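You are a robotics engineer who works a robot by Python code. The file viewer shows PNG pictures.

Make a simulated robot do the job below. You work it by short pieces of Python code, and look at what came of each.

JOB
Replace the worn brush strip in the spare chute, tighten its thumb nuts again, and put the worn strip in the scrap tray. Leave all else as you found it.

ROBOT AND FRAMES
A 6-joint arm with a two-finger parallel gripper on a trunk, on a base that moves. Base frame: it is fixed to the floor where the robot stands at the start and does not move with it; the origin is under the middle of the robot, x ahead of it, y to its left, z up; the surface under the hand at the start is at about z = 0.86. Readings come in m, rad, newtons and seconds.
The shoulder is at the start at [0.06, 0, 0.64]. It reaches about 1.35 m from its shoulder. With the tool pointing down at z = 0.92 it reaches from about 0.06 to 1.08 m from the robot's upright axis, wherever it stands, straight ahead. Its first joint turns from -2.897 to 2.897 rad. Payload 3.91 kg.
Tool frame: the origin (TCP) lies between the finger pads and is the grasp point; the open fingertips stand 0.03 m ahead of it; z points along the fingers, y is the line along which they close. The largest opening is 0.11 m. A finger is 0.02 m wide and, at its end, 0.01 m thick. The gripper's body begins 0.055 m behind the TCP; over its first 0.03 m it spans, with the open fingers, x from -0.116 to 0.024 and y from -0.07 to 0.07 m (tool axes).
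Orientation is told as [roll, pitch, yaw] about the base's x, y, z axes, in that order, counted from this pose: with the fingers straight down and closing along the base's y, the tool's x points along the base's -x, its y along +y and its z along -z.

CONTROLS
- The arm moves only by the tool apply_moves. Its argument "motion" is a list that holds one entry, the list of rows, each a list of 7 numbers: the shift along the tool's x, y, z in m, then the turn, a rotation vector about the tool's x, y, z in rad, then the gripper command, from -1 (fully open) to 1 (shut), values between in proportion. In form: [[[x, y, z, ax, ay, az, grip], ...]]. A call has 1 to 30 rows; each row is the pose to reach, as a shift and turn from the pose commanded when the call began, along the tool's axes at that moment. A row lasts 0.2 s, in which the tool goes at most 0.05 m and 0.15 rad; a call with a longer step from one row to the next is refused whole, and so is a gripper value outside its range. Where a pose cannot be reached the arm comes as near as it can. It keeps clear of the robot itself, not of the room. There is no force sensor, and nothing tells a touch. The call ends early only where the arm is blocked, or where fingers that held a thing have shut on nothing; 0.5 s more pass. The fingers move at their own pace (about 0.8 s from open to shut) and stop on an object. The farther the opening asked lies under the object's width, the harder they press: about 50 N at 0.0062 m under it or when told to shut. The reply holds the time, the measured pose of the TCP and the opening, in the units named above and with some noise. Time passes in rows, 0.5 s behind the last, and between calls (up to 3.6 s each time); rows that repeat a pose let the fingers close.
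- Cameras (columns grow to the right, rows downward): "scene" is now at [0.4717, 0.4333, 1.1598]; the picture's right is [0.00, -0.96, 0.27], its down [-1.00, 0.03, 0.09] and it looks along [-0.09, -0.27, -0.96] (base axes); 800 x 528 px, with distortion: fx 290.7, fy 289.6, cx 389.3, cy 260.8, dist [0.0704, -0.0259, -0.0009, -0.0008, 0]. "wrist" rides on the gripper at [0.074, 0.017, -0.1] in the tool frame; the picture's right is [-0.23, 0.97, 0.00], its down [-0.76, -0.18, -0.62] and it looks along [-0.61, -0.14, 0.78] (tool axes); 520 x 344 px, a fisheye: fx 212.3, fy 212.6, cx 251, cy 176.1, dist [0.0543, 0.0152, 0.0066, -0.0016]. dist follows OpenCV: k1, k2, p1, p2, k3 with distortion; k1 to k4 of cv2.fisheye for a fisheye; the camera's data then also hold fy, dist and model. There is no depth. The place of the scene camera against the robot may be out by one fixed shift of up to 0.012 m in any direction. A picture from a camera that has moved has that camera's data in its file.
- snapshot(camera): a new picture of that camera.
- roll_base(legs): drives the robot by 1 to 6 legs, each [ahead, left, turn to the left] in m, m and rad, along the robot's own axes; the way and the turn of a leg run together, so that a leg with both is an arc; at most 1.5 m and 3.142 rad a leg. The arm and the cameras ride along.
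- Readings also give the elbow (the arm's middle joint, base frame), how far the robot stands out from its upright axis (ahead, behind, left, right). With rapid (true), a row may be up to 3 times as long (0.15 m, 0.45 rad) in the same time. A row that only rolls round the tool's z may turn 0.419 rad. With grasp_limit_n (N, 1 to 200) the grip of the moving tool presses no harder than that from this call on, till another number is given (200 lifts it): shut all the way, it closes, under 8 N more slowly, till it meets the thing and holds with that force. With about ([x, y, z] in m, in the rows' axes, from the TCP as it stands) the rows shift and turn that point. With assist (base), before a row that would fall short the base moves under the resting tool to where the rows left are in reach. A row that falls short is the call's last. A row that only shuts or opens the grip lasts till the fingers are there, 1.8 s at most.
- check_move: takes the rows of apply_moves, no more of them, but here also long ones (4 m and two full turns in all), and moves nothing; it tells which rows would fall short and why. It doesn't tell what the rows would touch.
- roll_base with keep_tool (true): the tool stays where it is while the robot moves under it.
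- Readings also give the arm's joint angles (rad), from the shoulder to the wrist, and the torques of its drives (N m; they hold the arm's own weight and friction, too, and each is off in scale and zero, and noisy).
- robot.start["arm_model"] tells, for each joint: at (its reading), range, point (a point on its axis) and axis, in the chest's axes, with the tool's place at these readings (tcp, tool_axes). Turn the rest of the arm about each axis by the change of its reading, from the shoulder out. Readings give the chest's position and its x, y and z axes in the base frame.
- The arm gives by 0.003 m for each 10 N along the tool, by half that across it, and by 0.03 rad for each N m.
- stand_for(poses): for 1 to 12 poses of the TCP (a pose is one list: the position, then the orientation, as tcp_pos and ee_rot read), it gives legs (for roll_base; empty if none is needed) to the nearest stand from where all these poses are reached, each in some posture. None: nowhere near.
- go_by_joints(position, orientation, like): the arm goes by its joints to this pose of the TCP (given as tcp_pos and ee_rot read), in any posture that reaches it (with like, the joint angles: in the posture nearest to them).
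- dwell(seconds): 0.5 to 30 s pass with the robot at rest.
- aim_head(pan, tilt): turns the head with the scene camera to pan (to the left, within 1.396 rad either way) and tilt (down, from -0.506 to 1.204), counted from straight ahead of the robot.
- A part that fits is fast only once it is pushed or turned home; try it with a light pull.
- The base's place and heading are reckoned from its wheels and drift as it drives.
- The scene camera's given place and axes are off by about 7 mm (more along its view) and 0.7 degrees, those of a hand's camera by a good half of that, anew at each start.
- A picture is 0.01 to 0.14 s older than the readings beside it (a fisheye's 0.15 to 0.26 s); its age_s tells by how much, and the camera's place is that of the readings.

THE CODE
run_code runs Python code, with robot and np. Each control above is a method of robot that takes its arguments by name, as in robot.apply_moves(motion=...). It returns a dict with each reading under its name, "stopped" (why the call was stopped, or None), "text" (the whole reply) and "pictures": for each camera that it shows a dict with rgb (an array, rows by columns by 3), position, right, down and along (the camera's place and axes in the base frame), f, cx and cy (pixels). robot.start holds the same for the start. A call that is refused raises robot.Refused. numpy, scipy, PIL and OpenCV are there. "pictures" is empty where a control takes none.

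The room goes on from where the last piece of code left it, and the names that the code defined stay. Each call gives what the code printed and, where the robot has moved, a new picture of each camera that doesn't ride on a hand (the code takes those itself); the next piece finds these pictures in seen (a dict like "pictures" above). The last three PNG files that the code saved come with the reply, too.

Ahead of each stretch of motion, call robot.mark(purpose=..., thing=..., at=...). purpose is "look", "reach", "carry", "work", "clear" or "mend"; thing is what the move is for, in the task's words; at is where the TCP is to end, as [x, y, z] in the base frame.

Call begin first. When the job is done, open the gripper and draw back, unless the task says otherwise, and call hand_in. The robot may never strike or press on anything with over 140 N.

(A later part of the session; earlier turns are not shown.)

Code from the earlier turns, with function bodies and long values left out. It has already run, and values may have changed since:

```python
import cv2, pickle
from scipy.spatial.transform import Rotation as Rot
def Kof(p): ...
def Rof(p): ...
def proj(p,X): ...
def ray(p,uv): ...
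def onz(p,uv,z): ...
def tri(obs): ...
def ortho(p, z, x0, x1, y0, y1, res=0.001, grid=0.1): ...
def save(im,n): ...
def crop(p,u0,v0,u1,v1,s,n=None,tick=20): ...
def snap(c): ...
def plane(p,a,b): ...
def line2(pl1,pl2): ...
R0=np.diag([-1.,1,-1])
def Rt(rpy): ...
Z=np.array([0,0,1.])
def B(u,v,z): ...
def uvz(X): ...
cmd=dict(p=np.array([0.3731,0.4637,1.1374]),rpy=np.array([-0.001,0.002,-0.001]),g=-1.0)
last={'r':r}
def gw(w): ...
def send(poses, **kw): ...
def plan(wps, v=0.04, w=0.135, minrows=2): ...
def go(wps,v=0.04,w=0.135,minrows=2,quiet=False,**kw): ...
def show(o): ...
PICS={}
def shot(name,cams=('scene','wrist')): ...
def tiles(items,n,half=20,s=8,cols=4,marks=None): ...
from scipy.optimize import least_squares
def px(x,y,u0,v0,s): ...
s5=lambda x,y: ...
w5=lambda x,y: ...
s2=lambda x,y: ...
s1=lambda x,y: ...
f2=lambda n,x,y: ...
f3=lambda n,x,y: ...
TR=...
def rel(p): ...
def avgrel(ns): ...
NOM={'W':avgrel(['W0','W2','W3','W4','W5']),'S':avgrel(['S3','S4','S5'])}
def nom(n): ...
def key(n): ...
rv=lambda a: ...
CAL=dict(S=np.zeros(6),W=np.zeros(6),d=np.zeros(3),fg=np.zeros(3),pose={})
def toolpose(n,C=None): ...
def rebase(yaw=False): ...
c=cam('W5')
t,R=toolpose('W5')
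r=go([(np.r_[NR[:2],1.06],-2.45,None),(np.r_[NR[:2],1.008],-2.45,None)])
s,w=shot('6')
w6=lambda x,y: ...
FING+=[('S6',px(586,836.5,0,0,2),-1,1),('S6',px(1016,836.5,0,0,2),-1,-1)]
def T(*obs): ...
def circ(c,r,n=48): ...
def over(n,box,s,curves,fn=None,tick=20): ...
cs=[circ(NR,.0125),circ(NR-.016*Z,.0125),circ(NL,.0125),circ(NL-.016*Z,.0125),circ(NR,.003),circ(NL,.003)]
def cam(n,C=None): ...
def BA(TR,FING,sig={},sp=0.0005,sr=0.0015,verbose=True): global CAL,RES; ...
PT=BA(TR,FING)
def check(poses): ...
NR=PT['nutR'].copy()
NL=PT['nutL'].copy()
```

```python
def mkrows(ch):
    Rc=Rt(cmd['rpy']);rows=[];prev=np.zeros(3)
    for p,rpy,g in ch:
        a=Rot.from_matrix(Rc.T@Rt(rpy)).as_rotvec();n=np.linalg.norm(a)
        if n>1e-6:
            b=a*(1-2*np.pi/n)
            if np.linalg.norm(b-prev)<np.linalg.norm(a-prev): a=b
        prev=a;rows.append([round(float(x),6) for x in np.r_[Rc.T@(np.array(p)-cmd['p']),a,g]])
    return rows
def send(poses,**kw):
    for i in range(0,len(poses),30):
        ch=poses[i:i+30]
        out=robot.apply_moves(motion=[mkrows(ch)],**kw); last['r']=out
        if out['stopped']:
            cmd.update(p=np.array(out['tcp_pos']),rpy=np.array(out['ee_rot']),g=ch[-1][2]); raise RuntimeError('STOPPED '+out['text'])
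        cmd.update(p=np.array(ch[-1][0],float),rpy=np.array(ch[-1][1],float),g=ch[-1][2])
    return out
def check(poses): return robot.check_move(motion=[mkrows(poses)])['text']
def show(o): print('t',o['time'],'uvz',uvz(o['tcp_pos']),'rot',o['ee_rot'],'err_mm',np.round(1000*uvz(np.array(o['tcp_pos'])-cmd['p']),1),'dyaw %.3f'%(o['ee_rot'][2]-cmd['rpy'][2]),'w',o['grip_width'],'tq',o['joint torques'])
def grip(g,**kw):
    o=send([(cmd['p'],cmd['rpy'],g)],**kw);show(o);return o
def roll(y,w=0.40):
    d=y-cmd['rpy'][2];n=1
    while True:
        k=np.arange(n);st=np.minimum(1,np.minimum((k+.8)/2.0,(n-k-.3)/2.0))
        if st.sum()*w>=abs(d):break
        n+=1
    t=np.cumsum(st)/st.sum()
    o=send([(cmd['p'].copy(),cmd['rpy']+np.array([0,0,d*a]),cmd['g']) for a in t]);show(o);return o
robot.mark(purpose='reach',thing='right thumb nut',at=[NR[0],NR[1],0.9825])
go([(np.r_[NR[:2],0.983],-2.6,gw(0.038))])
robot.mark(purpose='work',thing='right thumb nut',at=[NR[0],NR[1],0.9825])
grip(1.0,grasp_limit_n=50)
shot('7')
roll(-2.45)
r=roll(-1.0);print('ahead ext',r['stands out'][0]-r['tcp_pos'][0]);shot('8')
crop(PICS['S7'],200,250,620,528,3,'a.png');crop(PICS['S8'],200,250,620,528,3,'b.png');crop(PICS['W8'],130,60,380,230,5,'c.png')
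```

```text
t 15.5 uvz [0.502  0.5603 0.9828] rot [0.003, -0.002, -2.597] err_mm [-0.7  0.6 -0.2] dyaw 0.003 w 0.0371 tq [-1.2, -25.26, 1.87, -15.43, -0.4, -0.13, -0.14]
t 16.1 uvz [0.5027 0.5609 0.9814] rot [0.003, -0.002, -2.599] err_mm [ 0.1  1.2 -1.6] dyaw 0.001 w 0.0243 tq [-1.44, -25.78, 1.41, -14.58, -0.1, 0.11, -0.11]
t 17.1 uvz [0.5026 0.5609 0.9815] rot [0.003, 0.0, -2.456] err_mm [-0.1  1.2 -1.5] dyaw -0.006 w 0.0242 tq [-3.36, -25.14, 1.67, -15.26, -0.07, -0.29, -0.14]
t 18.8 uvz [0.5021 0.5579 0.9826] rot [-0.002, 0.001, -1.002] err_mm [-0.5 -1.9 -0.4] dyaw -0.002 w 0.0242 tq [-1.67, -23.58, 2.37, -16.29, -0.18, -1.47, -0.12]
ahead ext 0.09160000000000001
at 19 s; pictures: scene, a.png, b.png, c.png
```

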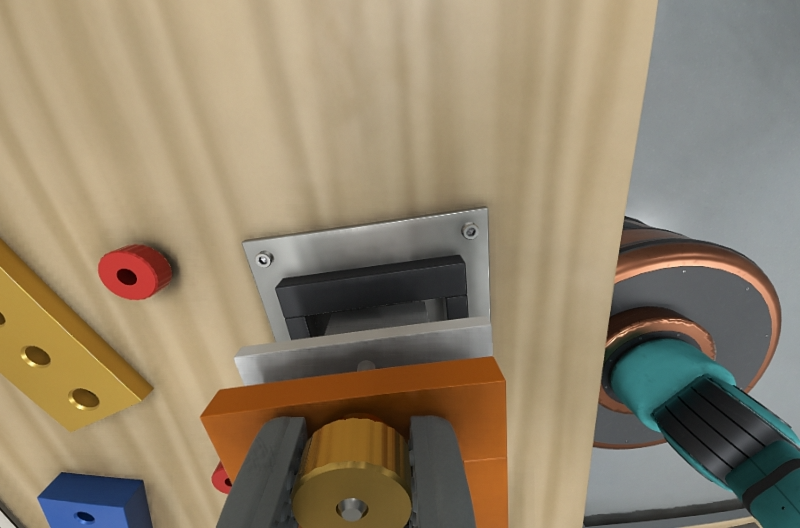

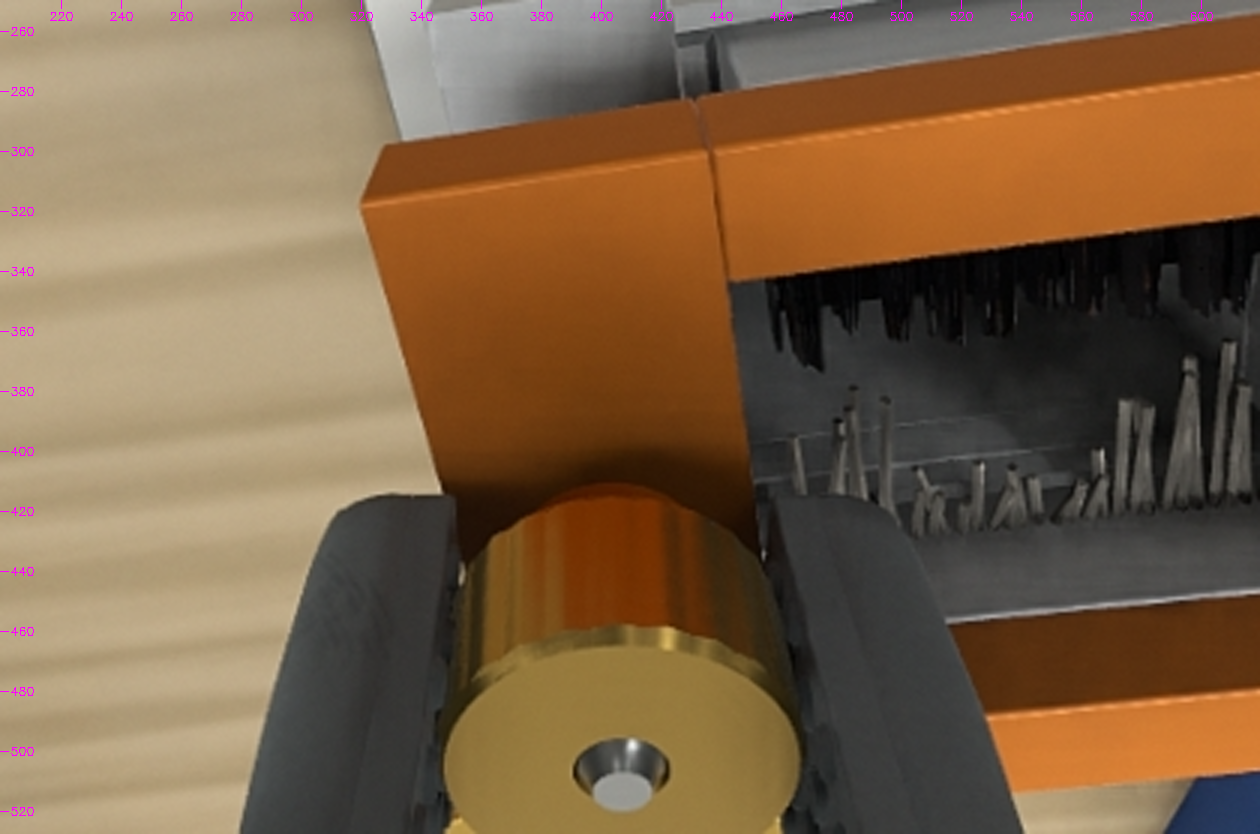

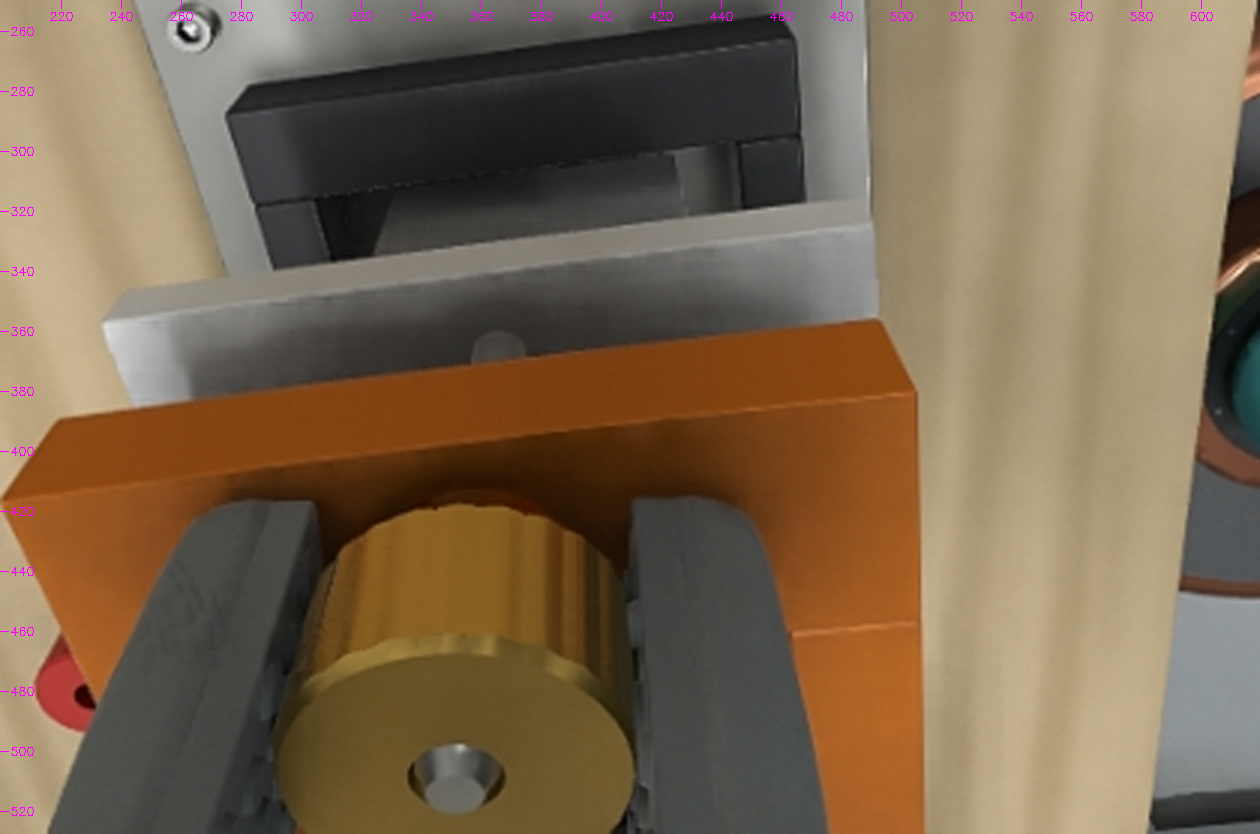

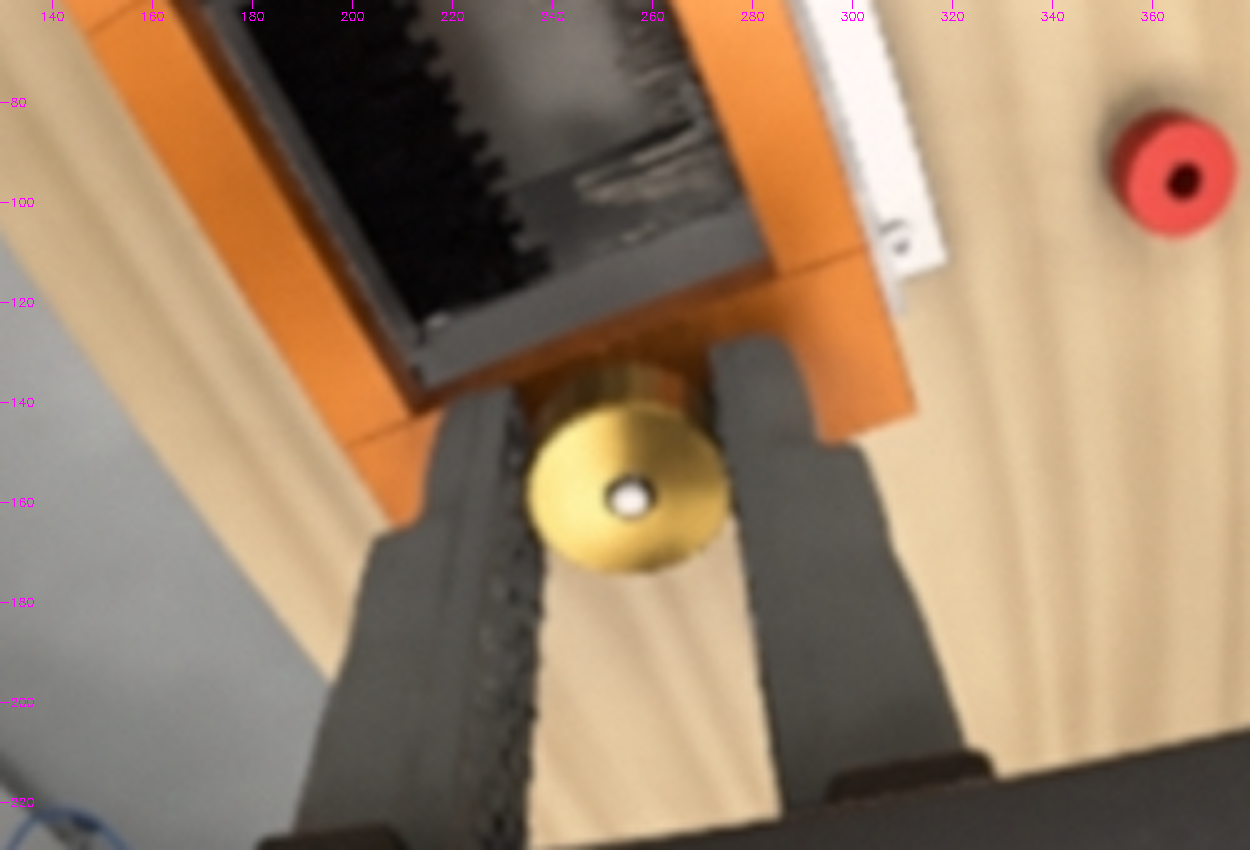

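```python
def intool(n,X): t,R=toolpose(n);return R.T@(X-t)
X=T(('S8',px(456,776,200,250,3)),('W8',px(629,495,130,60,5)));print(intool('S8',X))
def box(u0,u1,v0,v1,z): return np.array([B(u0,v0,z),B(u1,v0,z),B(u1,v1,z),B(u0,v1,z),B(u0,v0,z)])
FR=np.array([PT[k] for k in('fRN','fLN','fLF','fRF','fRN')]);BP=np.array([PT[k] for k in('bRN','bLN','bLF','bRF','bRN')])
cs=[FR,BP,circ(NR,.0125),circ(NL,.0125),PT['redR'],PT['redL']]
over('S7',(0,0,800,528),2,cs,'a.png',50);over('S8',(0,0,800,528),2,cs,'b.png',50)
save(np.hstack([over('W7',(100,0,400,260),3,cs),over('W8',(100,0,400,260),3,cs)]),'c.png')
for n in ('S6','W6','S7','W7','S8','W8'): print(n,rel(PICS[n])[0])
```

```text
uvz [0.5041 0.5572 0.9677] res [[1.4, 0.2], [0.4, -0.0]]
[-0.0021 -0.0004  0.0149]
S6 [-0.0685  0.0001 -0.0185]
W6 [ 0.0731  0.0169 -0.0995]
S7 [-0.0693  0.0006 -0.0187]
W7 [ 0.0718  0.0182 -0.0996]
S8 [-0.0679  0.0013 -0.0178]
W8 [ 0.0745  0.0172 -0.0983]
at 19 s; pictures: a.png, b.png, c.png
```

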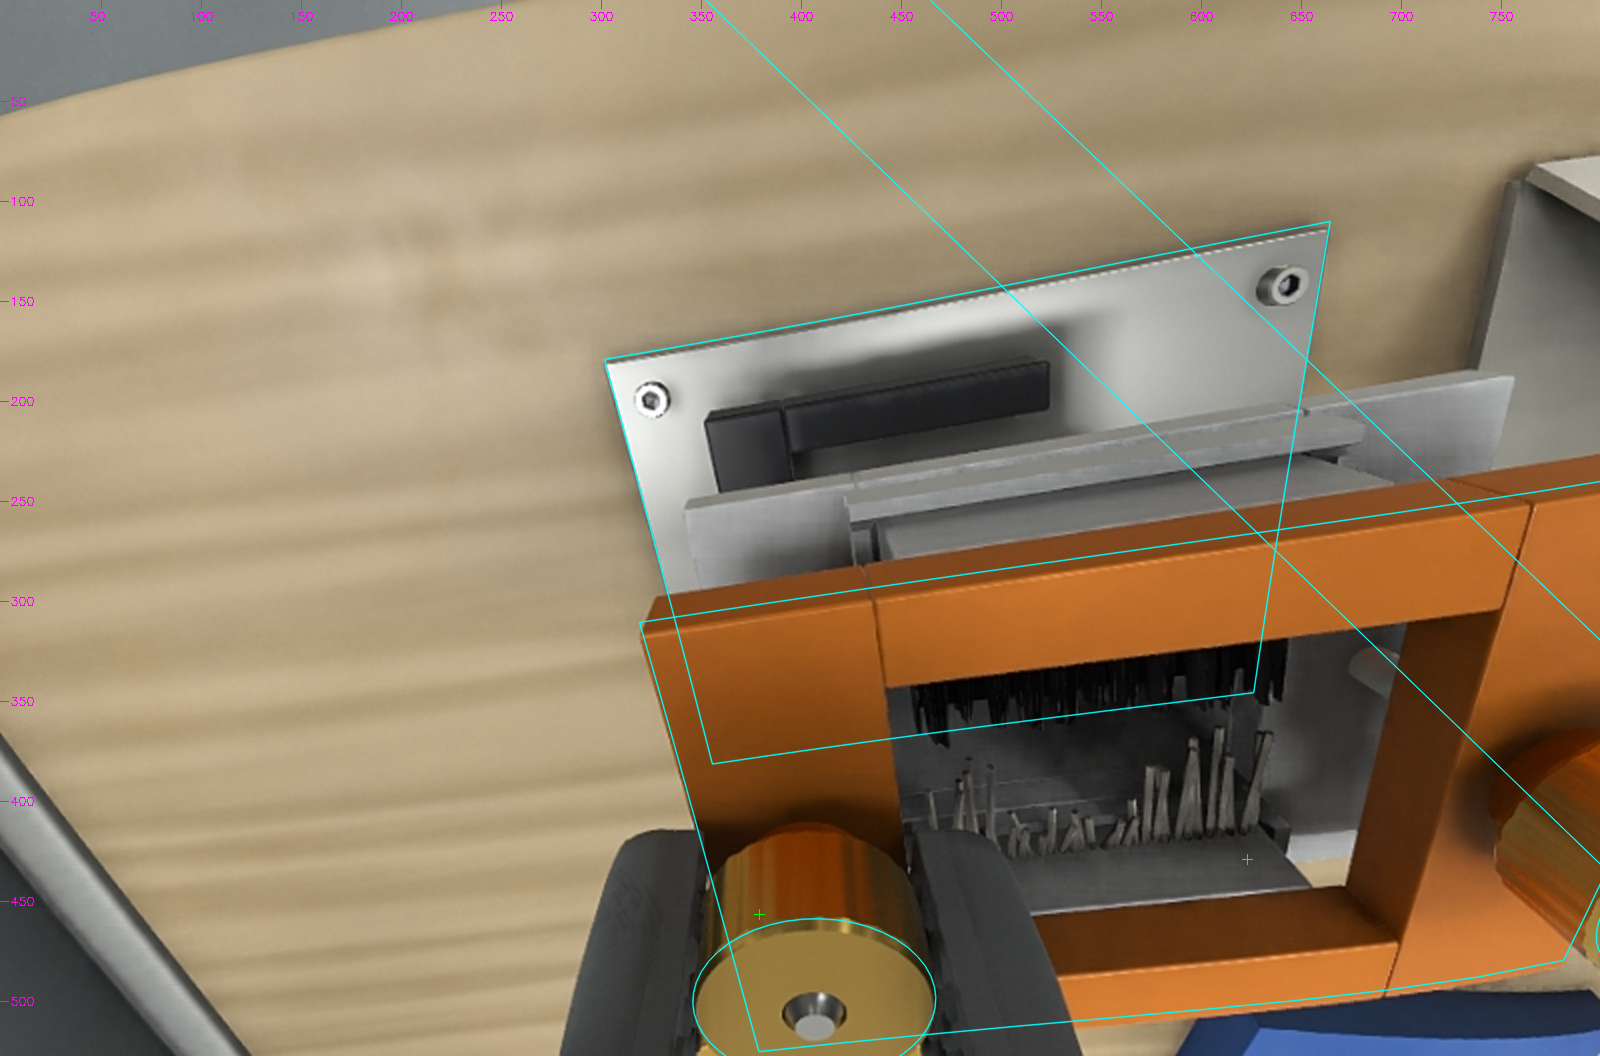

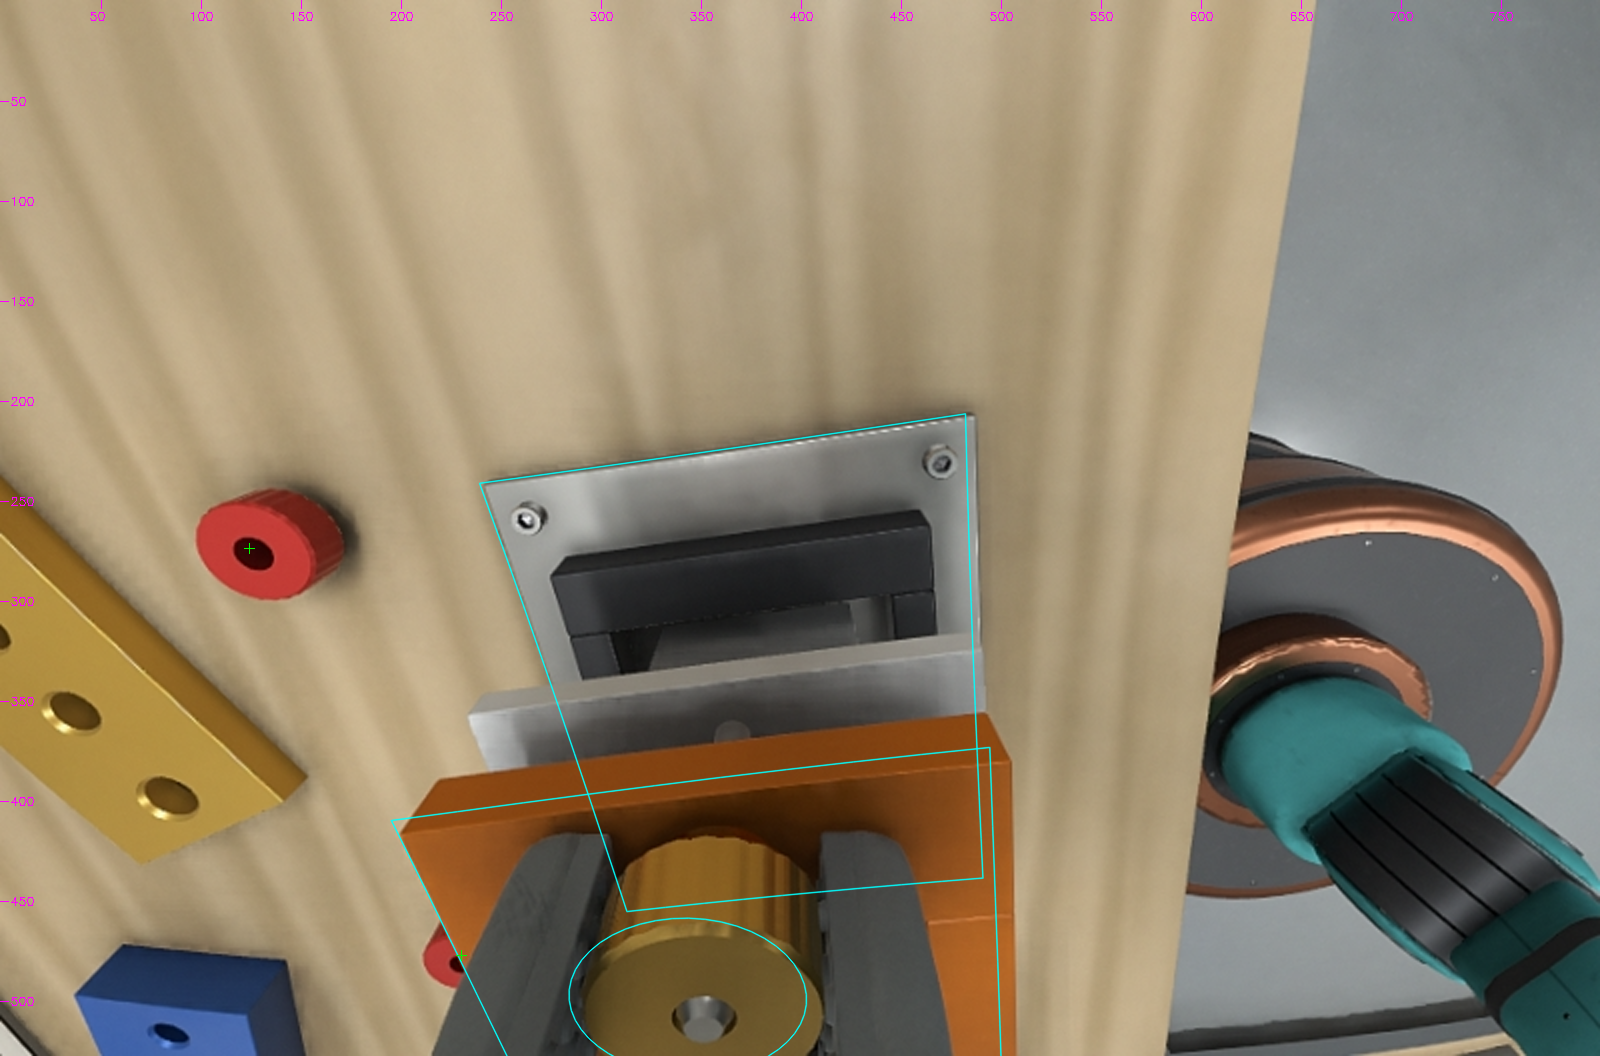

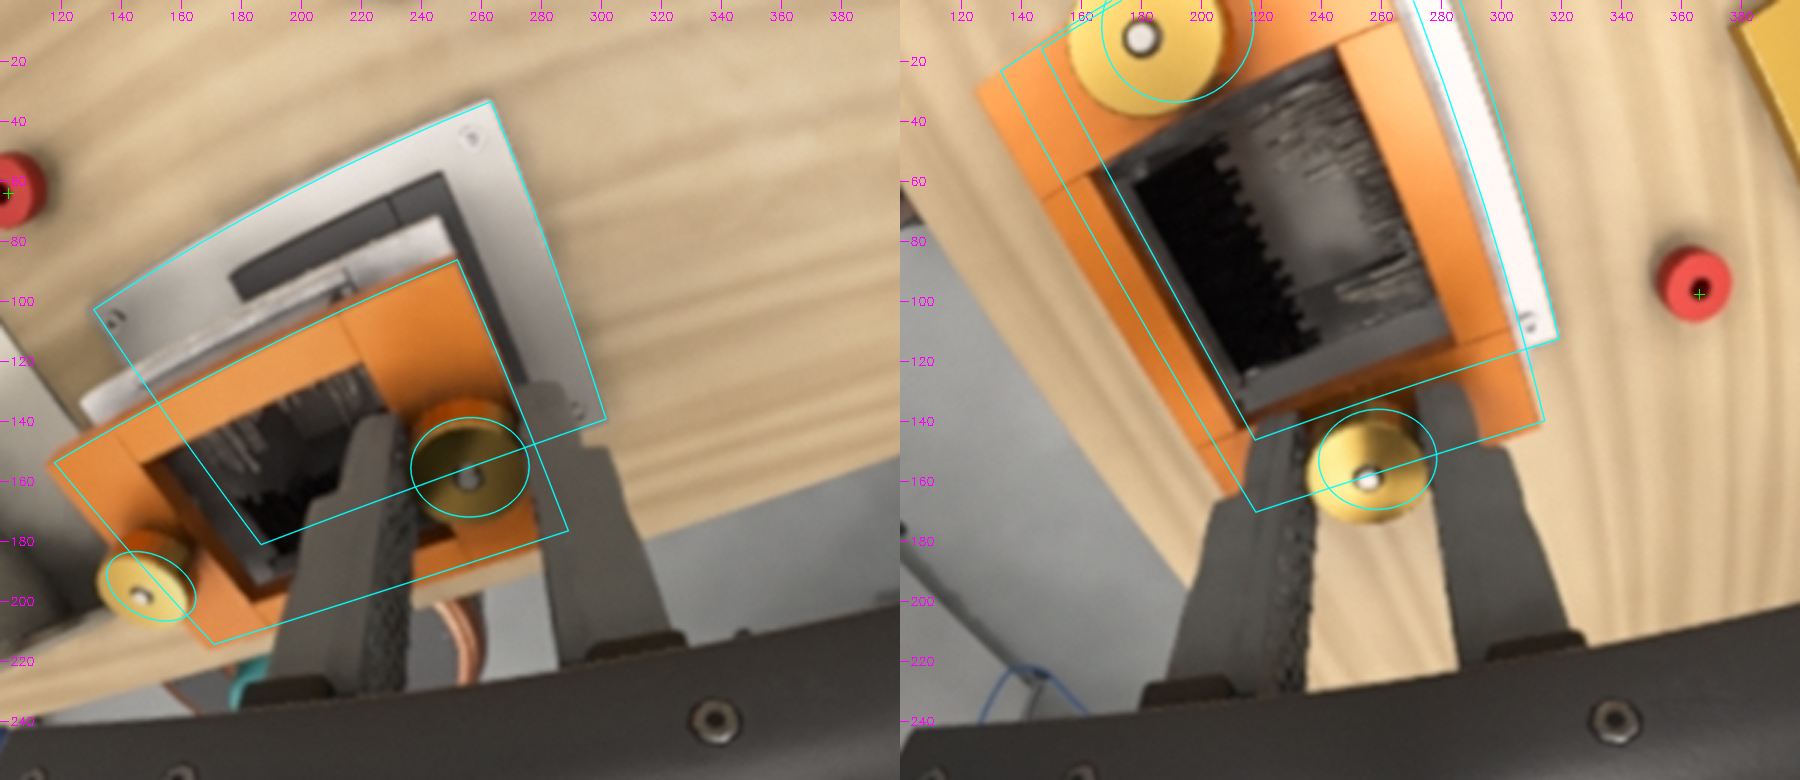

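```python
def basepose(n):
    p=PICS['W'+key(n)];t0,Rn=NOM['W'];R=Rot.from_matrix(Rof(p)@Rn.T).as_matrix();return p['position']-R@t0,R
for k in '0245678':
    t,R=basepose('W'+k);p=PICS['W'+k];ps=PICS['S'+{'2':'3'}.get(k,k)]
    print(k,'fromW-cmd',1000*uvz(t-p['cmd']['p']),'read-cmd',1000*uvz(p['tcp']-p['cmd']['p']),'fromS-cmd',1000*uvz(ps['position']-R@NOM['S'][0]-p['cmd']['p']),Rot.from_matrix(R@R0).as_euler('xyz'))
_bp={}
def toolpose(n,C=None):
    C=C or CAL;k=key(n)
    if k not in _bp:_bp[k]=basepose(n)
    t,R=_bp[k];e=C['pose'].get(k,np.zeros(6));return t+e[:3],rv(e[3:])@R
w8=lambda x,y:('W8',px(x,y,130,60,5))
TR['sRN']=[s5(170,159),f2('S6',689,373),f2('S7',652,401),f2('S8',941,464)]
TR['sLN']=[s5(1158,191),f2('S6',1214,359),f2('S7',1288,286),s2(499,904)]
TR['sRF']=[f2('S8',526,520),w5(880,225),w6(830,220),s2(455,257)]
TR['sLF']=[w6(238,411),w8(900,246),s2(163,553)]
TR['redR']+=[f2('S8',253,554)];TR['redL']+=[w8(1184,181)]
TR['bRN']+=[f2('S7',607,364),f2('S8',974,417)];TR['bLN']+=[f2('S7',1330,229)];TR['bRF']+=[f2('S8',485,486)];TR['bLF']+=[w8(949,262)]
TR['n8']=[('S8',px(456,776,200,250,3)),w8(629,495)]
FING+=[('S7',px(455,495,200,250,3),-1,1),('S7',px(774,497,200,250,3),-1,-1),('S8',px(313,501,200,250,3),-1,1),('S8',px(633,497,200,250,3),-1,-1),('W8',px(710,342,130,60,5),1,1),('W8',px(517,383,130,60,5),1,-1)]
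PT=BA(TR,FING,sp=0.001,sr=0.003)
for k,X in PT.items(): print(k,uvz(X))
print(intool('S8',PT['n8']))
```

```text
0 fromW-cmd [-1.0475 -0.8126 -0.4228] read-cmd [0. 0. 0.] fromS-cmd [42.9102  3.4569  4.1654] [ 0.0003  0.002  -0.001 ]
2 fromW-cmd [ 0.1161 -2.5311  1.3656] read-cmd [-0.4517 -1.5925  0.9   ] fromS-cmd [-0.0925 -2.3395  1.4119] [-0.0021  0.0027  0.0008]
4 fromW-cmd [ 1.0078 -3.8749  1.7994] read-cmd [-0.1225 -3.1992  1.9   ] fromS-cmd [ 0.2495 -3.2894  1.7509] [ 0.0012 -0.0012 -1.5667]
5 fromW-cmd [ 1.7091 -3.7531  2.304 ] read-cmd [ 0.0663 -3.1184  2.7   ] fromS-cmd [ 0.3523 -2.8117  2.5886] [ 0.0027  0.0038 -2.3977]
6 fromW-cmd [-0.0072 -1.5205 -0.907 ] read-cmd [-0.0938 -0.04   -1.    ] fromS-cmd [ 0.1457 -0.5732 -0.6739] [-0.004   0.0014 -2.448 ]
7 fromW-cmd [ 1.1506 -2.1501 -1.2015] read-cmd [ 0.0838  1.1676 -1.6   ] fromS-cmd [ 0.5444 -0.2957 -1.2687] [ 0.0026 -0.0015 -2.5989]
8 fromW-cmd [ 0.0721 -0.9869 -1.285 ] read-cmd [-0.5477 -1.8559 -0.4   ] fromS-cmd [-0.3348 -0.5514 -1.0495] [-0.0004  0.0003 -1.    ]
{'S': array([ 0.0024, -0.0008, -0.01  , -0.0034,  0.0024, -0.0015]), 'W': array([-0.0016, -0.0015, -0.0003, -0.0182,  0.0062, -0.0061]), 'd': array([-0.0014, -0.0079, -0.0033]), 'fg': array([-0.0007,  0.0007, -0.0008]), 'iS': array([ 0.0055, -0.0263,  0.0055,  0.0018]), 'iW': array([0.0094, 0.0115, 0.0164, 0.004 ])}
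0 [-0.0001 -0.0013  0.0006 -0.0016  0.0053  0.0014]
2 [-0.0001  0.0004 -0.0015  0.0039  0.0042 -0.0013]
4 [ 0.0015  0.0002  0.      0.0012 -0.003   0.0055]
5 [ 0.0009 -0.0013  0.001  -0.0002 -0.0009  0.0007]
6 [ 0.0003 -0.0013  0.0015  0.0025  0.0006 -0.0007]
7 [-0.0001  0.0007  0.0006  0.      0.0005 -0.0002]
8 [-0.0291  0.0734 -0.0617 -0.7551 -0.4186 -0.0667]
{'S0': (2, 0.53), 'S1': (10, 5.48), 'S2': (16, 5.11), 'S3': (3, 0.38), 'S4': (3, 0.36), 'S5': (17, 1.12), 'S6': (12, 1.97), 'S7': (4, 0.54), 'S8': (6, 3.96), 'W0': (2, 0.52), 'W2': (2, 0.74), 'W5': (16, 1.96), 'W6': (12, 4.41), 'W8': (4, 5.52)} fing 0.966927517462624
nutR [0.5038 0.5581 0.967 ]
nutL [0.4136 0.5575 0.9674]
fRN [0.5167 0.5199 0.9497]
fLN [0.4009 0.5196 0.9516]
fRF [0.5167 0.5962 0.9502]
fLF [0.4006 0.5949 0.9514]
bRF [0.5372 0.6185 0.8673]
bLF [0.3908 0.6255 0.9045]
bRN [0.5376 0.4961 0.8614]
bLN [0.3799 0.4958 0.8671]
redL [0.3931 0.6506 0.9002]
redR [0.5295 0.6653 0.873 ]
bdBR [0.338  0.4907 0.865 ]
bdTR [0.3389 0.6424 1.1242]
bdBL [-0.0774  0.4875  0.8646]
ftR [0.3391 0.6804 0.8662]
tabR [0.746  0.429  0.8586]
tabL [-0.3059  0.4248  0.8565]
alu [-0.0566  0.7894  0.8731]
sRN [0.5298 0.5067 0.8547]
sLN [0.3895 0.505  0.8712]
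sRF [0.5269 0.6102 0.868 ]
sLF [0.3985 0.6211 0.9003]
n8 [0.4409 0.5817 0.9122]
[-0.0025  0.0001  0.015 ]
at 19 s; pictures: none, as the robot has not moved
```

```python
for a,b in (('sLF','sRF'),('redL','redR'),('bLF','bRF')):
    o=[x for x in TR[a] if x[0]=='W8'];TR[a]=[x for x in TR[a] if x[0]!='W8'];TR[b]+=o
def basepose(n):
    k=key(n)
    if k=='0': return PICS['W0']['tcp'],Rt(PICS['W0']['rpy'])
    p=PICS['S'+{'2':'3'}.get(k,k)];t0,Rn=NOM['S'];R=Rot.from_matrix(Rof(p)@Rn.T).as_matrix();return p['position']-R@t0,R
_bp.clear()
CAL=dict(S=np.zeros(6),W=np.zeros(6),d=np.zeros(3),fg=np.zeros(3),iS=np.zeros(4),iW=np.zeros(4),pose={})
PT=BA(TR,FING,sp=0.0007,sr=0.002)
for k,X in PT.items(): print(k,uvz(X))
print(intool('S8',PT['n8']))
for k in '45678':
    t,R=toolpose('S'+k);print(k,1000*uvz(t-PICS['S'+k]['cmd']['p']),Rot.from_matrix(R@R0).as_euler('xyz'),PICS['S'+k]['rpy'])
```

```text
{'S': array([ 0.0025, -0.0015, -0.0032, -0.0049,  0.004 , -0.0024]), 'W': array([-0.0042, -0.0027,  0.0032, -0.0089, -0.009 , -0.0017]), 'd': array([-0.0014, -0.0078,  0.0021]), 'fg': array([-0.0007,  0.0007, -0.    ]), 'iS': array([ 0.0017, -0.0091,  0.003 ,  0.0005]), 'iW': array([-0.003 , -0.0078,  0.0107,  0.0076])}
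0 [-0.0008  0.0004  0.      0.0013  0.0017  0.0008]
2 [-0.0001  0.0007 -0.0015  0.0024  0.0002  0.0001]
4 [ 0.0004  0.0003 -0.      0.001  -0.0007  0.0015]
5 [ 0.0004 -0.0007  0.0006 -0.0005  0.0004  0.    ]
6 [ 0.0001 -0.0001  0.0003  0.0011  0.0012 -0.0003]
7 [-0.0002 -0.0001  0.0002 -0.0003  0.0001  0.0004]
8 [ 0.0001 -0.0005 -0.0001  0.0003 -0.0005 -0.0014]
{'S0': (2, 0.52), 'S1': (10, 0.36), 'S2': (16, 0.3), 'S3': (3, 0.3), 'S4': (3, 0.24), 'S5': (17, 0.38), 'S6': (12, 0.54), 'S7': (4, 0.31), 'S8': (6, 0.22), 'W0': (2, 0.39), 'W2': (2, 0.59), 'W5': (16, 0.55), 'W6': (12, 0.64), 'W8': (4, 0.74)} fing 0.6963588471729705
nutR [0.503  0.5594 0.9654]
nutL [0.4127 0.5589 0.9654]
fRN [0.516  0.5215 0.9483]
fLN [0.3998 0.521  0.9493]
fRF [0.516  0.5973 0.949 ]
fLF [0.3999 0.5964 0.9495]
bRF [0.5373 0.6205 0.8633]
bLF [0.3784 0.62   0.862 ]
bRN [0.5375 0.4976 0.8624]
bLN [0.3788 0.4971 0.8637]
redL [0.3836 0.6705 0.874 ]
redR [0.5308 0.6725 0.8742]
bdBR [0.3369 0.4921 0.8627]
bdTR [0.3374 0.6434 1.1237]
bdBL [-0.0806  0.4902  0.8624]
ftR [0.3376 0.6836 0.8624]
tabR [0.7465 0.4302 0.8568]
tabL [-0.3076  0.4294  0.8587]
alu [-0.0588  0.7912  0.8747]
sRN [0.5281 0.5069 0.8669]
sLN [0.3884 0.5064 0.8679]
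sRF [0.528  0.6113 0.8668]
sLF [0.3879 0.6109 0.8663]
n8 [0.5048 0.5585 0.9671]
[-0.0021 -0.0001  0.0149]
4 [ 0.2838 -2.8171  1.8087] [ 0.0026  0.0011 -1.565 ] [ 0.003  0.    -1.566]
5 [ 1.0601 -2.9843  3.1319] [ 0.0016  0.003  -2.3961] [ 0.     0.004 -2.395]
6 [ 0.1763 -0.5569 -0.351 ] [-0.0047  0.0008 -2.4466] [-0.003 -0.002 -2.447]
7 [ 0.3929 -0.4568 -0.9907] [ 0.0034 -0.0013 -2.5972] [ 0.003 -0.002 -2.599]
8 [ 0.1091 -0.8241 -1.0671] [-0.0002  0.0012 -1.001 ] [-0.002  0.001 -1.002]
at 19 s; pictures: none, as the robot has not moved
```

```python
def over(n,box,s,curves,fn=None,tick=20):
    c=cam(n);im=crop(c,*box,s,None,tick)
    for cv_ in curves:
        cv_=np.atleast_2d(cv_)
        if 1<len(cv_)<12: cv_=np.vstack([np.linspace(cv_[i],cv_[i+1],20) for i in range(len(cv_)-1)])
        q0=proj(c,cv_);ok=q0[:,0]>-9000;q=(q0-box[:2]+.5)*s
        if len(q)==1: cv2.drawMarker(im,tuple(int(a) for a in q[0]),(0,255,0),cv2.MARKER_CROSS,10,1)
        else:
            for i in range(len(q)-1):
                if ok[i] and ok[i+1]: cv2.polylines(im,[np.int32(q[i:i+2]*16)],False,(0,255,255),1,cv2.LINE_AA,4)
    if fn: save(im,fn)
    return im
NR=PT['nutR'].copy();NL=PT['nutL'].copy()
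FR=np.array([PT[k] for k in('fRN','fLN','fLF','fRF','fRN')]);BP=np.array([PT[k] for k in('bRN','bLN','bLF','bRF','bRN')])
cs=[FR,BP,circ(NR,.0125),circ(NL,.0125),PT['redR'],PT['redL']]+[PT[k] for k in('sRN','sLN','sRF','sLF')]
save(np.hstack([over('S6',(300,100,800,528),2,cs),over('S7',(300,100,800,528),2,cs)]),'a.png')
save(np.hstack([over('W6',(100,10,320,230),4,cs),over('W7',(100,10,320,230),4,cs)]),'b.png')
```

```text
at 19 s; pictures: a.png, b.png
```

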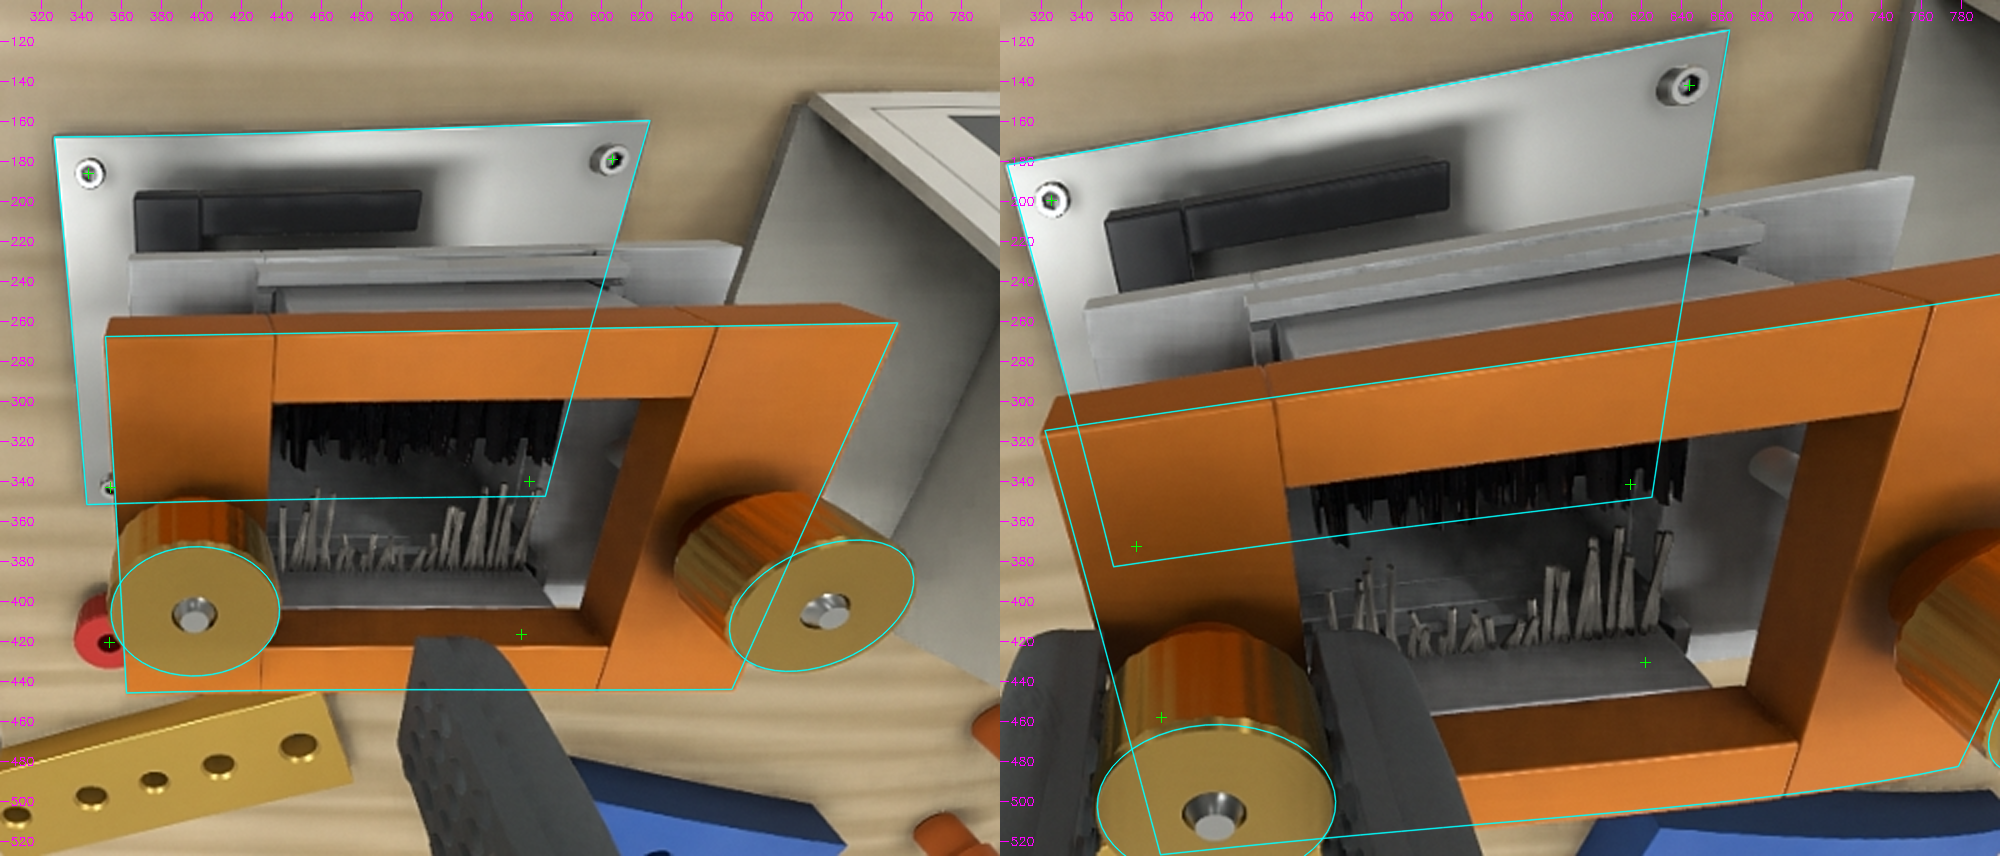

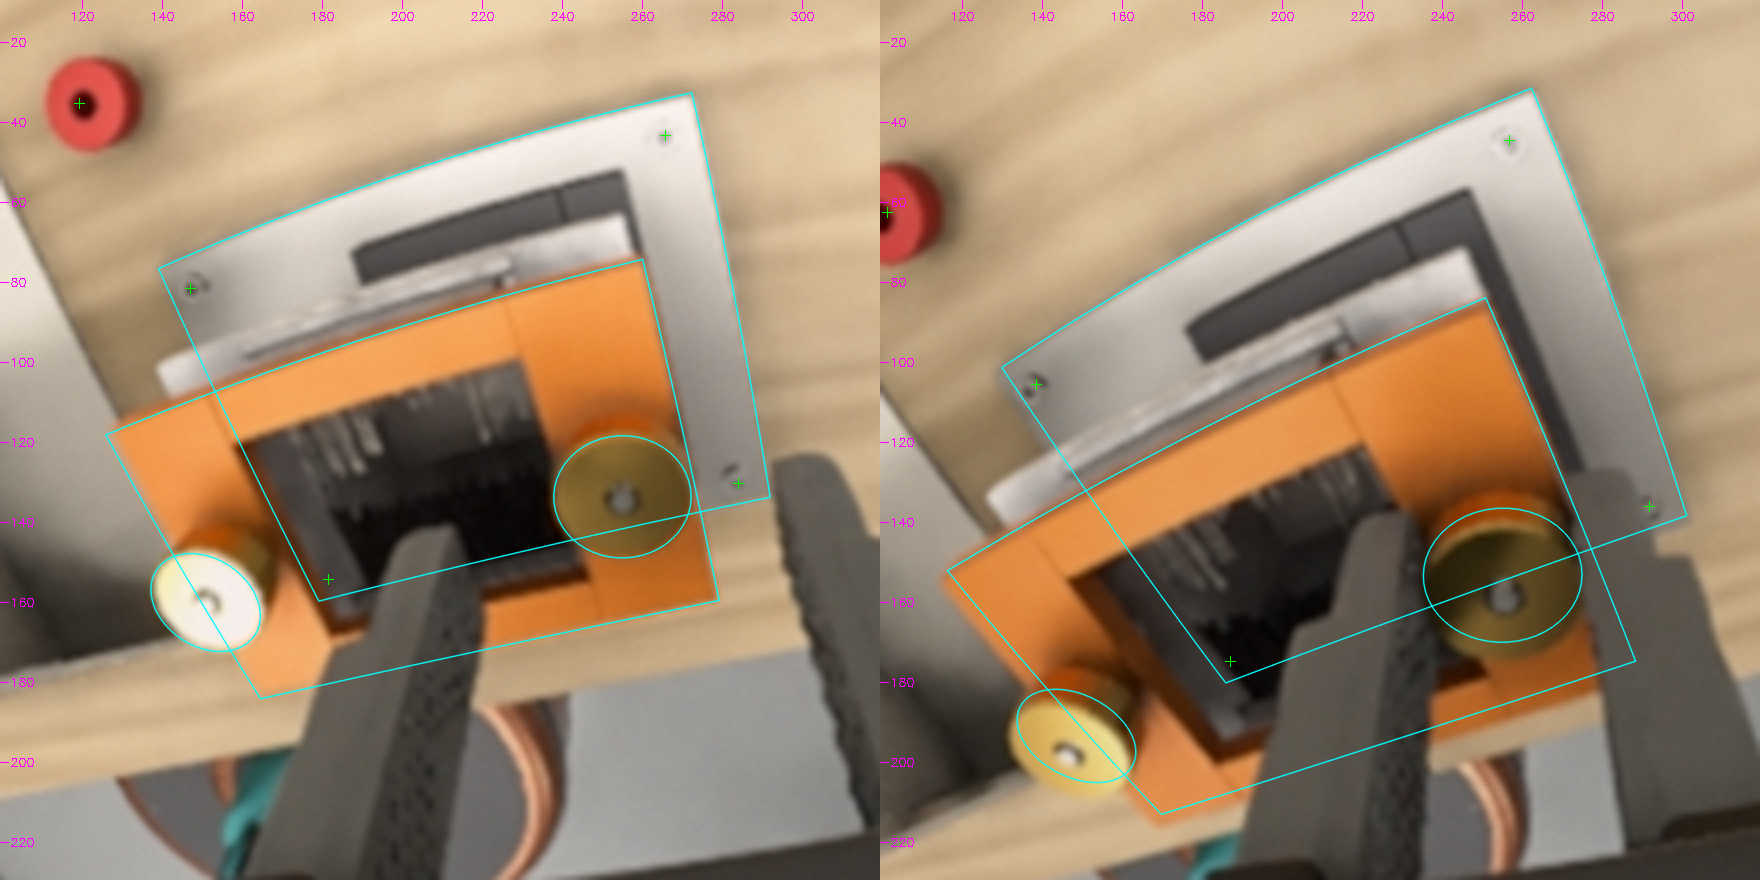

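```python
w7=lambda x,y:('W7',px(x-880,y,100,10,4)); s7=lambda x,y:('S7',px(x-1000,y,300,100,2))
TR['sLF']+=[w7(1033,389)];TR['sRF']+=[w7(1508,143)];TR['bRF']+=[w7(1532,91)];TR['bLF']+=[w7(1002,372)]
TR['n7']=[s7(1215,811),w7(1505,595)]
TR['i7RF']=[w7(1364,441),('S7',px(1000,1000,0,0,1))];del TR['i7RF']
TR['i7LF']=[w7(1067,579),s7(1746,687)]
TR['i7LN']=[w7(1219,765),s7(1899,409)]
TR['f7LF']=[w7(939,578),s7(1962,768)]
TR['iLF']=[w6(291,606),f2('S6',1206,846),s5(924,899),w5(366,509)]
TR['iLN']=[w6(415,845),f2('S6',1292,597),s5(968,475),w5(437,790)]
TR['iRN']=[w6(739,776),f2('S6',872,604),s5(409,457),w5(788,717)]
PT=BA(TR,FING,sp=0.0007,sr=0.002)
for k,X in PT.items():
    if k[0] in 'nif': print(k,uvz(X))
print(intool('S8',PT['n8']),intool('S7',PT['n7']))
for n in ('S6','W6','S7','W7','S8','W8'): print(n,{k:v.tolist() for k,v in RES[n].items()})
```

```text
{'S': array([ 0.0024, -0.0015, -0.0057, -0.005 ,  0.0046, -0.0024]), 'W': array([-0.0044, -0.0027,  0.004 , -0.0047, -0.0045, -0.0004]), 'd': array([-0.0014, -0.0078, -0.0003]), 'fg': array([-0.0007,  0.0007, -0.    ]), 'iS': array([ 0.0042, -0.0075,  0.0027, -0.0026]), 'iW': array([-0.0017, -0.0031,  0.0067,  0.0034])}
0 [-0.0007  0.0004 -0.0001  0.0012  0.0021  0.001 ]
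2 [-0.0001  0.0005 -0.0012  0.0025  0.0002 -0.0002]
4 [ 0.0003  0.0002 -0.0001  0.0007 -0.0008  0.0015]
5 [ 0.0003 -0.0006  0.0009 -0.0008  0.0007  0.    ]
6 [-0.     -0.      0.0004  0.0011  0.0007 -0.0002]
7 [-0.     -0.      0.0001 -0.      0.0003  0.0003]
8 [ 0.0001 -0.0004 -0.0001  0.0002 -0.0004 -0.0016]
{'S0': (2, 0.55), 'S1': (10, 0.37), 'S2': (16, 0.32), 'S3': (3, 0.31), 'S4': (3, 0.18), 'S5': (20, 0.31), 'S6': (15, 0.83), 'S7': (8, 1.98), 'S8': (6, 0.23), 'W0': (2, 0.42), 'W2': (2, 0.62), 'W5': (19, 0.51), 'W6': (15, 0.89), 'W7': (8, 1.68), 'W8': (4, 0.73)} fing 0.573244183371761
nutR [0.5029 0.5595 0.9653]
nutL [0.4127 0.5589 0.9655]
fRN [0.5159 0.5215 0.9481]
fLN [0.3998 0.5209 0.9494]
fRF [0.5159 0.5973 0.949 ]
fLF [0.3999 0.5964 0.9496]
ftR [0.3376 0.6839 0.8621]
n8 [0.5044 0.5586 0.9669]
n7 [0.5029 0.5577 0.9666]
i7LF [0.4258 0.5833 0.9435]
i7LN [0.4268 0.5321 0.9505]
f7LF [0.3993 0.5966 0.9503]
iLF [0.4265 0.5847 0.9497]
iLN [0.4257 0.5329 0.9491]
iRN [0.4898 0.5335 0.9489]
[-0.0018 -0.0001  0.015 ] [-0.0017 -0.      0.0152]
S6 {'nutR': [-0.1, -0.1], 'nutL': [-2.0, -0.3], 'fRN': [0.0, 0.1], 'fLN': [-1.8, 0.4], 'fRF': [-0.0, -0.2], 'fLF': [-2.5, -0.8], 'bRF': [0.2, -0.5], 'bRN': [-0.0, -0.1], 'bLN': [0.1, 0.3], 'redR': [0.8, -0.3], 'sRN': [-0.1, 0.3], 'sLN': [-0.7, 0.4], 'iLF': [-0.8, -0.5], 'iLN': [-1.7, -0.1], 'iRN': [-0.1, -0.1]}
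W6 {'nutR': [0.0, 0.4], 'nutL': [-1.2, 1.3], 'fRN': [0.3, 0.5], 'fLN': [-1.0, 1.6], 'fRF': [-0.1, 0.3], 'fLF': [-2.3, 1.3], 'bRF': [-0.2, -0.5], 'bLF': [-0.3, 0.6], 'bRN': [0.3, 0.7], 'redL': [-1.1, -0.2], 'sRF': [0.1, -0.0], 'sLF': [-0.5, 0.4], 'iLF': [-1.2, 0.7], 'iLN': [-1.3, 1.7], 'iRN': [-0.2, 0.3]}
S7 {'bRN': [-0.0, 0.1], 'bLN': [-0.3, 0.1], 'sRN': [-0.1, -0.3], 'sLN': [0.7, -0.5], 'n7': [0.1, 0.0], 'i7LF': [7.4, 2.3], 'i7LN': [1.2, 0.1], 'f7LF': [0.7, 0.2]}
W7 {'bRF': [-0.3, -0.4], 'bLF': [-0.2, -0.6], 'sRF': [0.2, -0.3], 'sLF': [0.3, -0.5], 'n7': [0.2, -0.1], 'i7LF': [4.6, -4.5], 'i7LN': [0.8, -1.0], 'f7LF': [0.3, -0.4]}
S8 {'bRF': [-0.5, 0.0], 'bRN': [-0.4, 0.1], 'redR': [0.1, -0.1], 'sRN': [-0.1, 0.1], 'sRF': [-0.0, 0.2], 'n8': [0.3, 0.0]}
W8 {'bRF': [-1.2, 0.5], 'redR': [-0.4, 1.3], 'sRF': [-0.6, -0.4], 'n8': [0.6, -0.1]}
at 19 s; pictures: none, as the robot has not moved
```

```python
del TR['i7LF']
for i in range(3):
    for c,n in (('wrist','W8'),('scene','S8')):
        o=robot.snapshot(camera=c);p=o['pictures'][c]
        a=cv2.cvtColor(PICS[n]['rgb'],7).astype(np.float32);b=cv2.cvtColor(p['rgb'],7).astype(np.float32)
        sl=np.s_[60:130,330:400] if c=='wrist' else np.s_[230:320,90:180]
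        print(c,o.get('time'),p['age_s'],PICS[n]['age_s'],p['position']-PICS[n]['position'],cv2.phaseCorrelate(a[sl].copy(),b[sl].copy(),cv2.createHanningWindow(a[sl].shape[::-1],cv2.CV_32F)))
```

```text
wrist None 0.258 0.258 [0. 0. 0.] ((-0.0418175538514447, 0.06855799739330593), 0.8640110150531486)
scene None 0.083 0.083 [0. 0. 0.] ((0.00933140543581601, 0.030149266063489222), 0.9778848073511948)
wrist None 0.258 0.258 [0. 0. 0.] ((0.043525227163556224, 0.04253393647357484), 0.8679322703385058)
scene None 0.083 0.083 [0. 0. 0.] ((-0.02071210245704691, 0.019960285010562018), 0.9838338355076166)
wrist None 0.258 0.258 [0. 0. 0.] ((0.09973343057044559, 0.011247023215112506), 0.858684014391016)
scene None 0.083 0.083 [0. 0. 0.] ((0.004440402017038991, 0.03968452369338138), 0.9748982421262765)
at 19 s; pictures: none, as the robot has not moved
```

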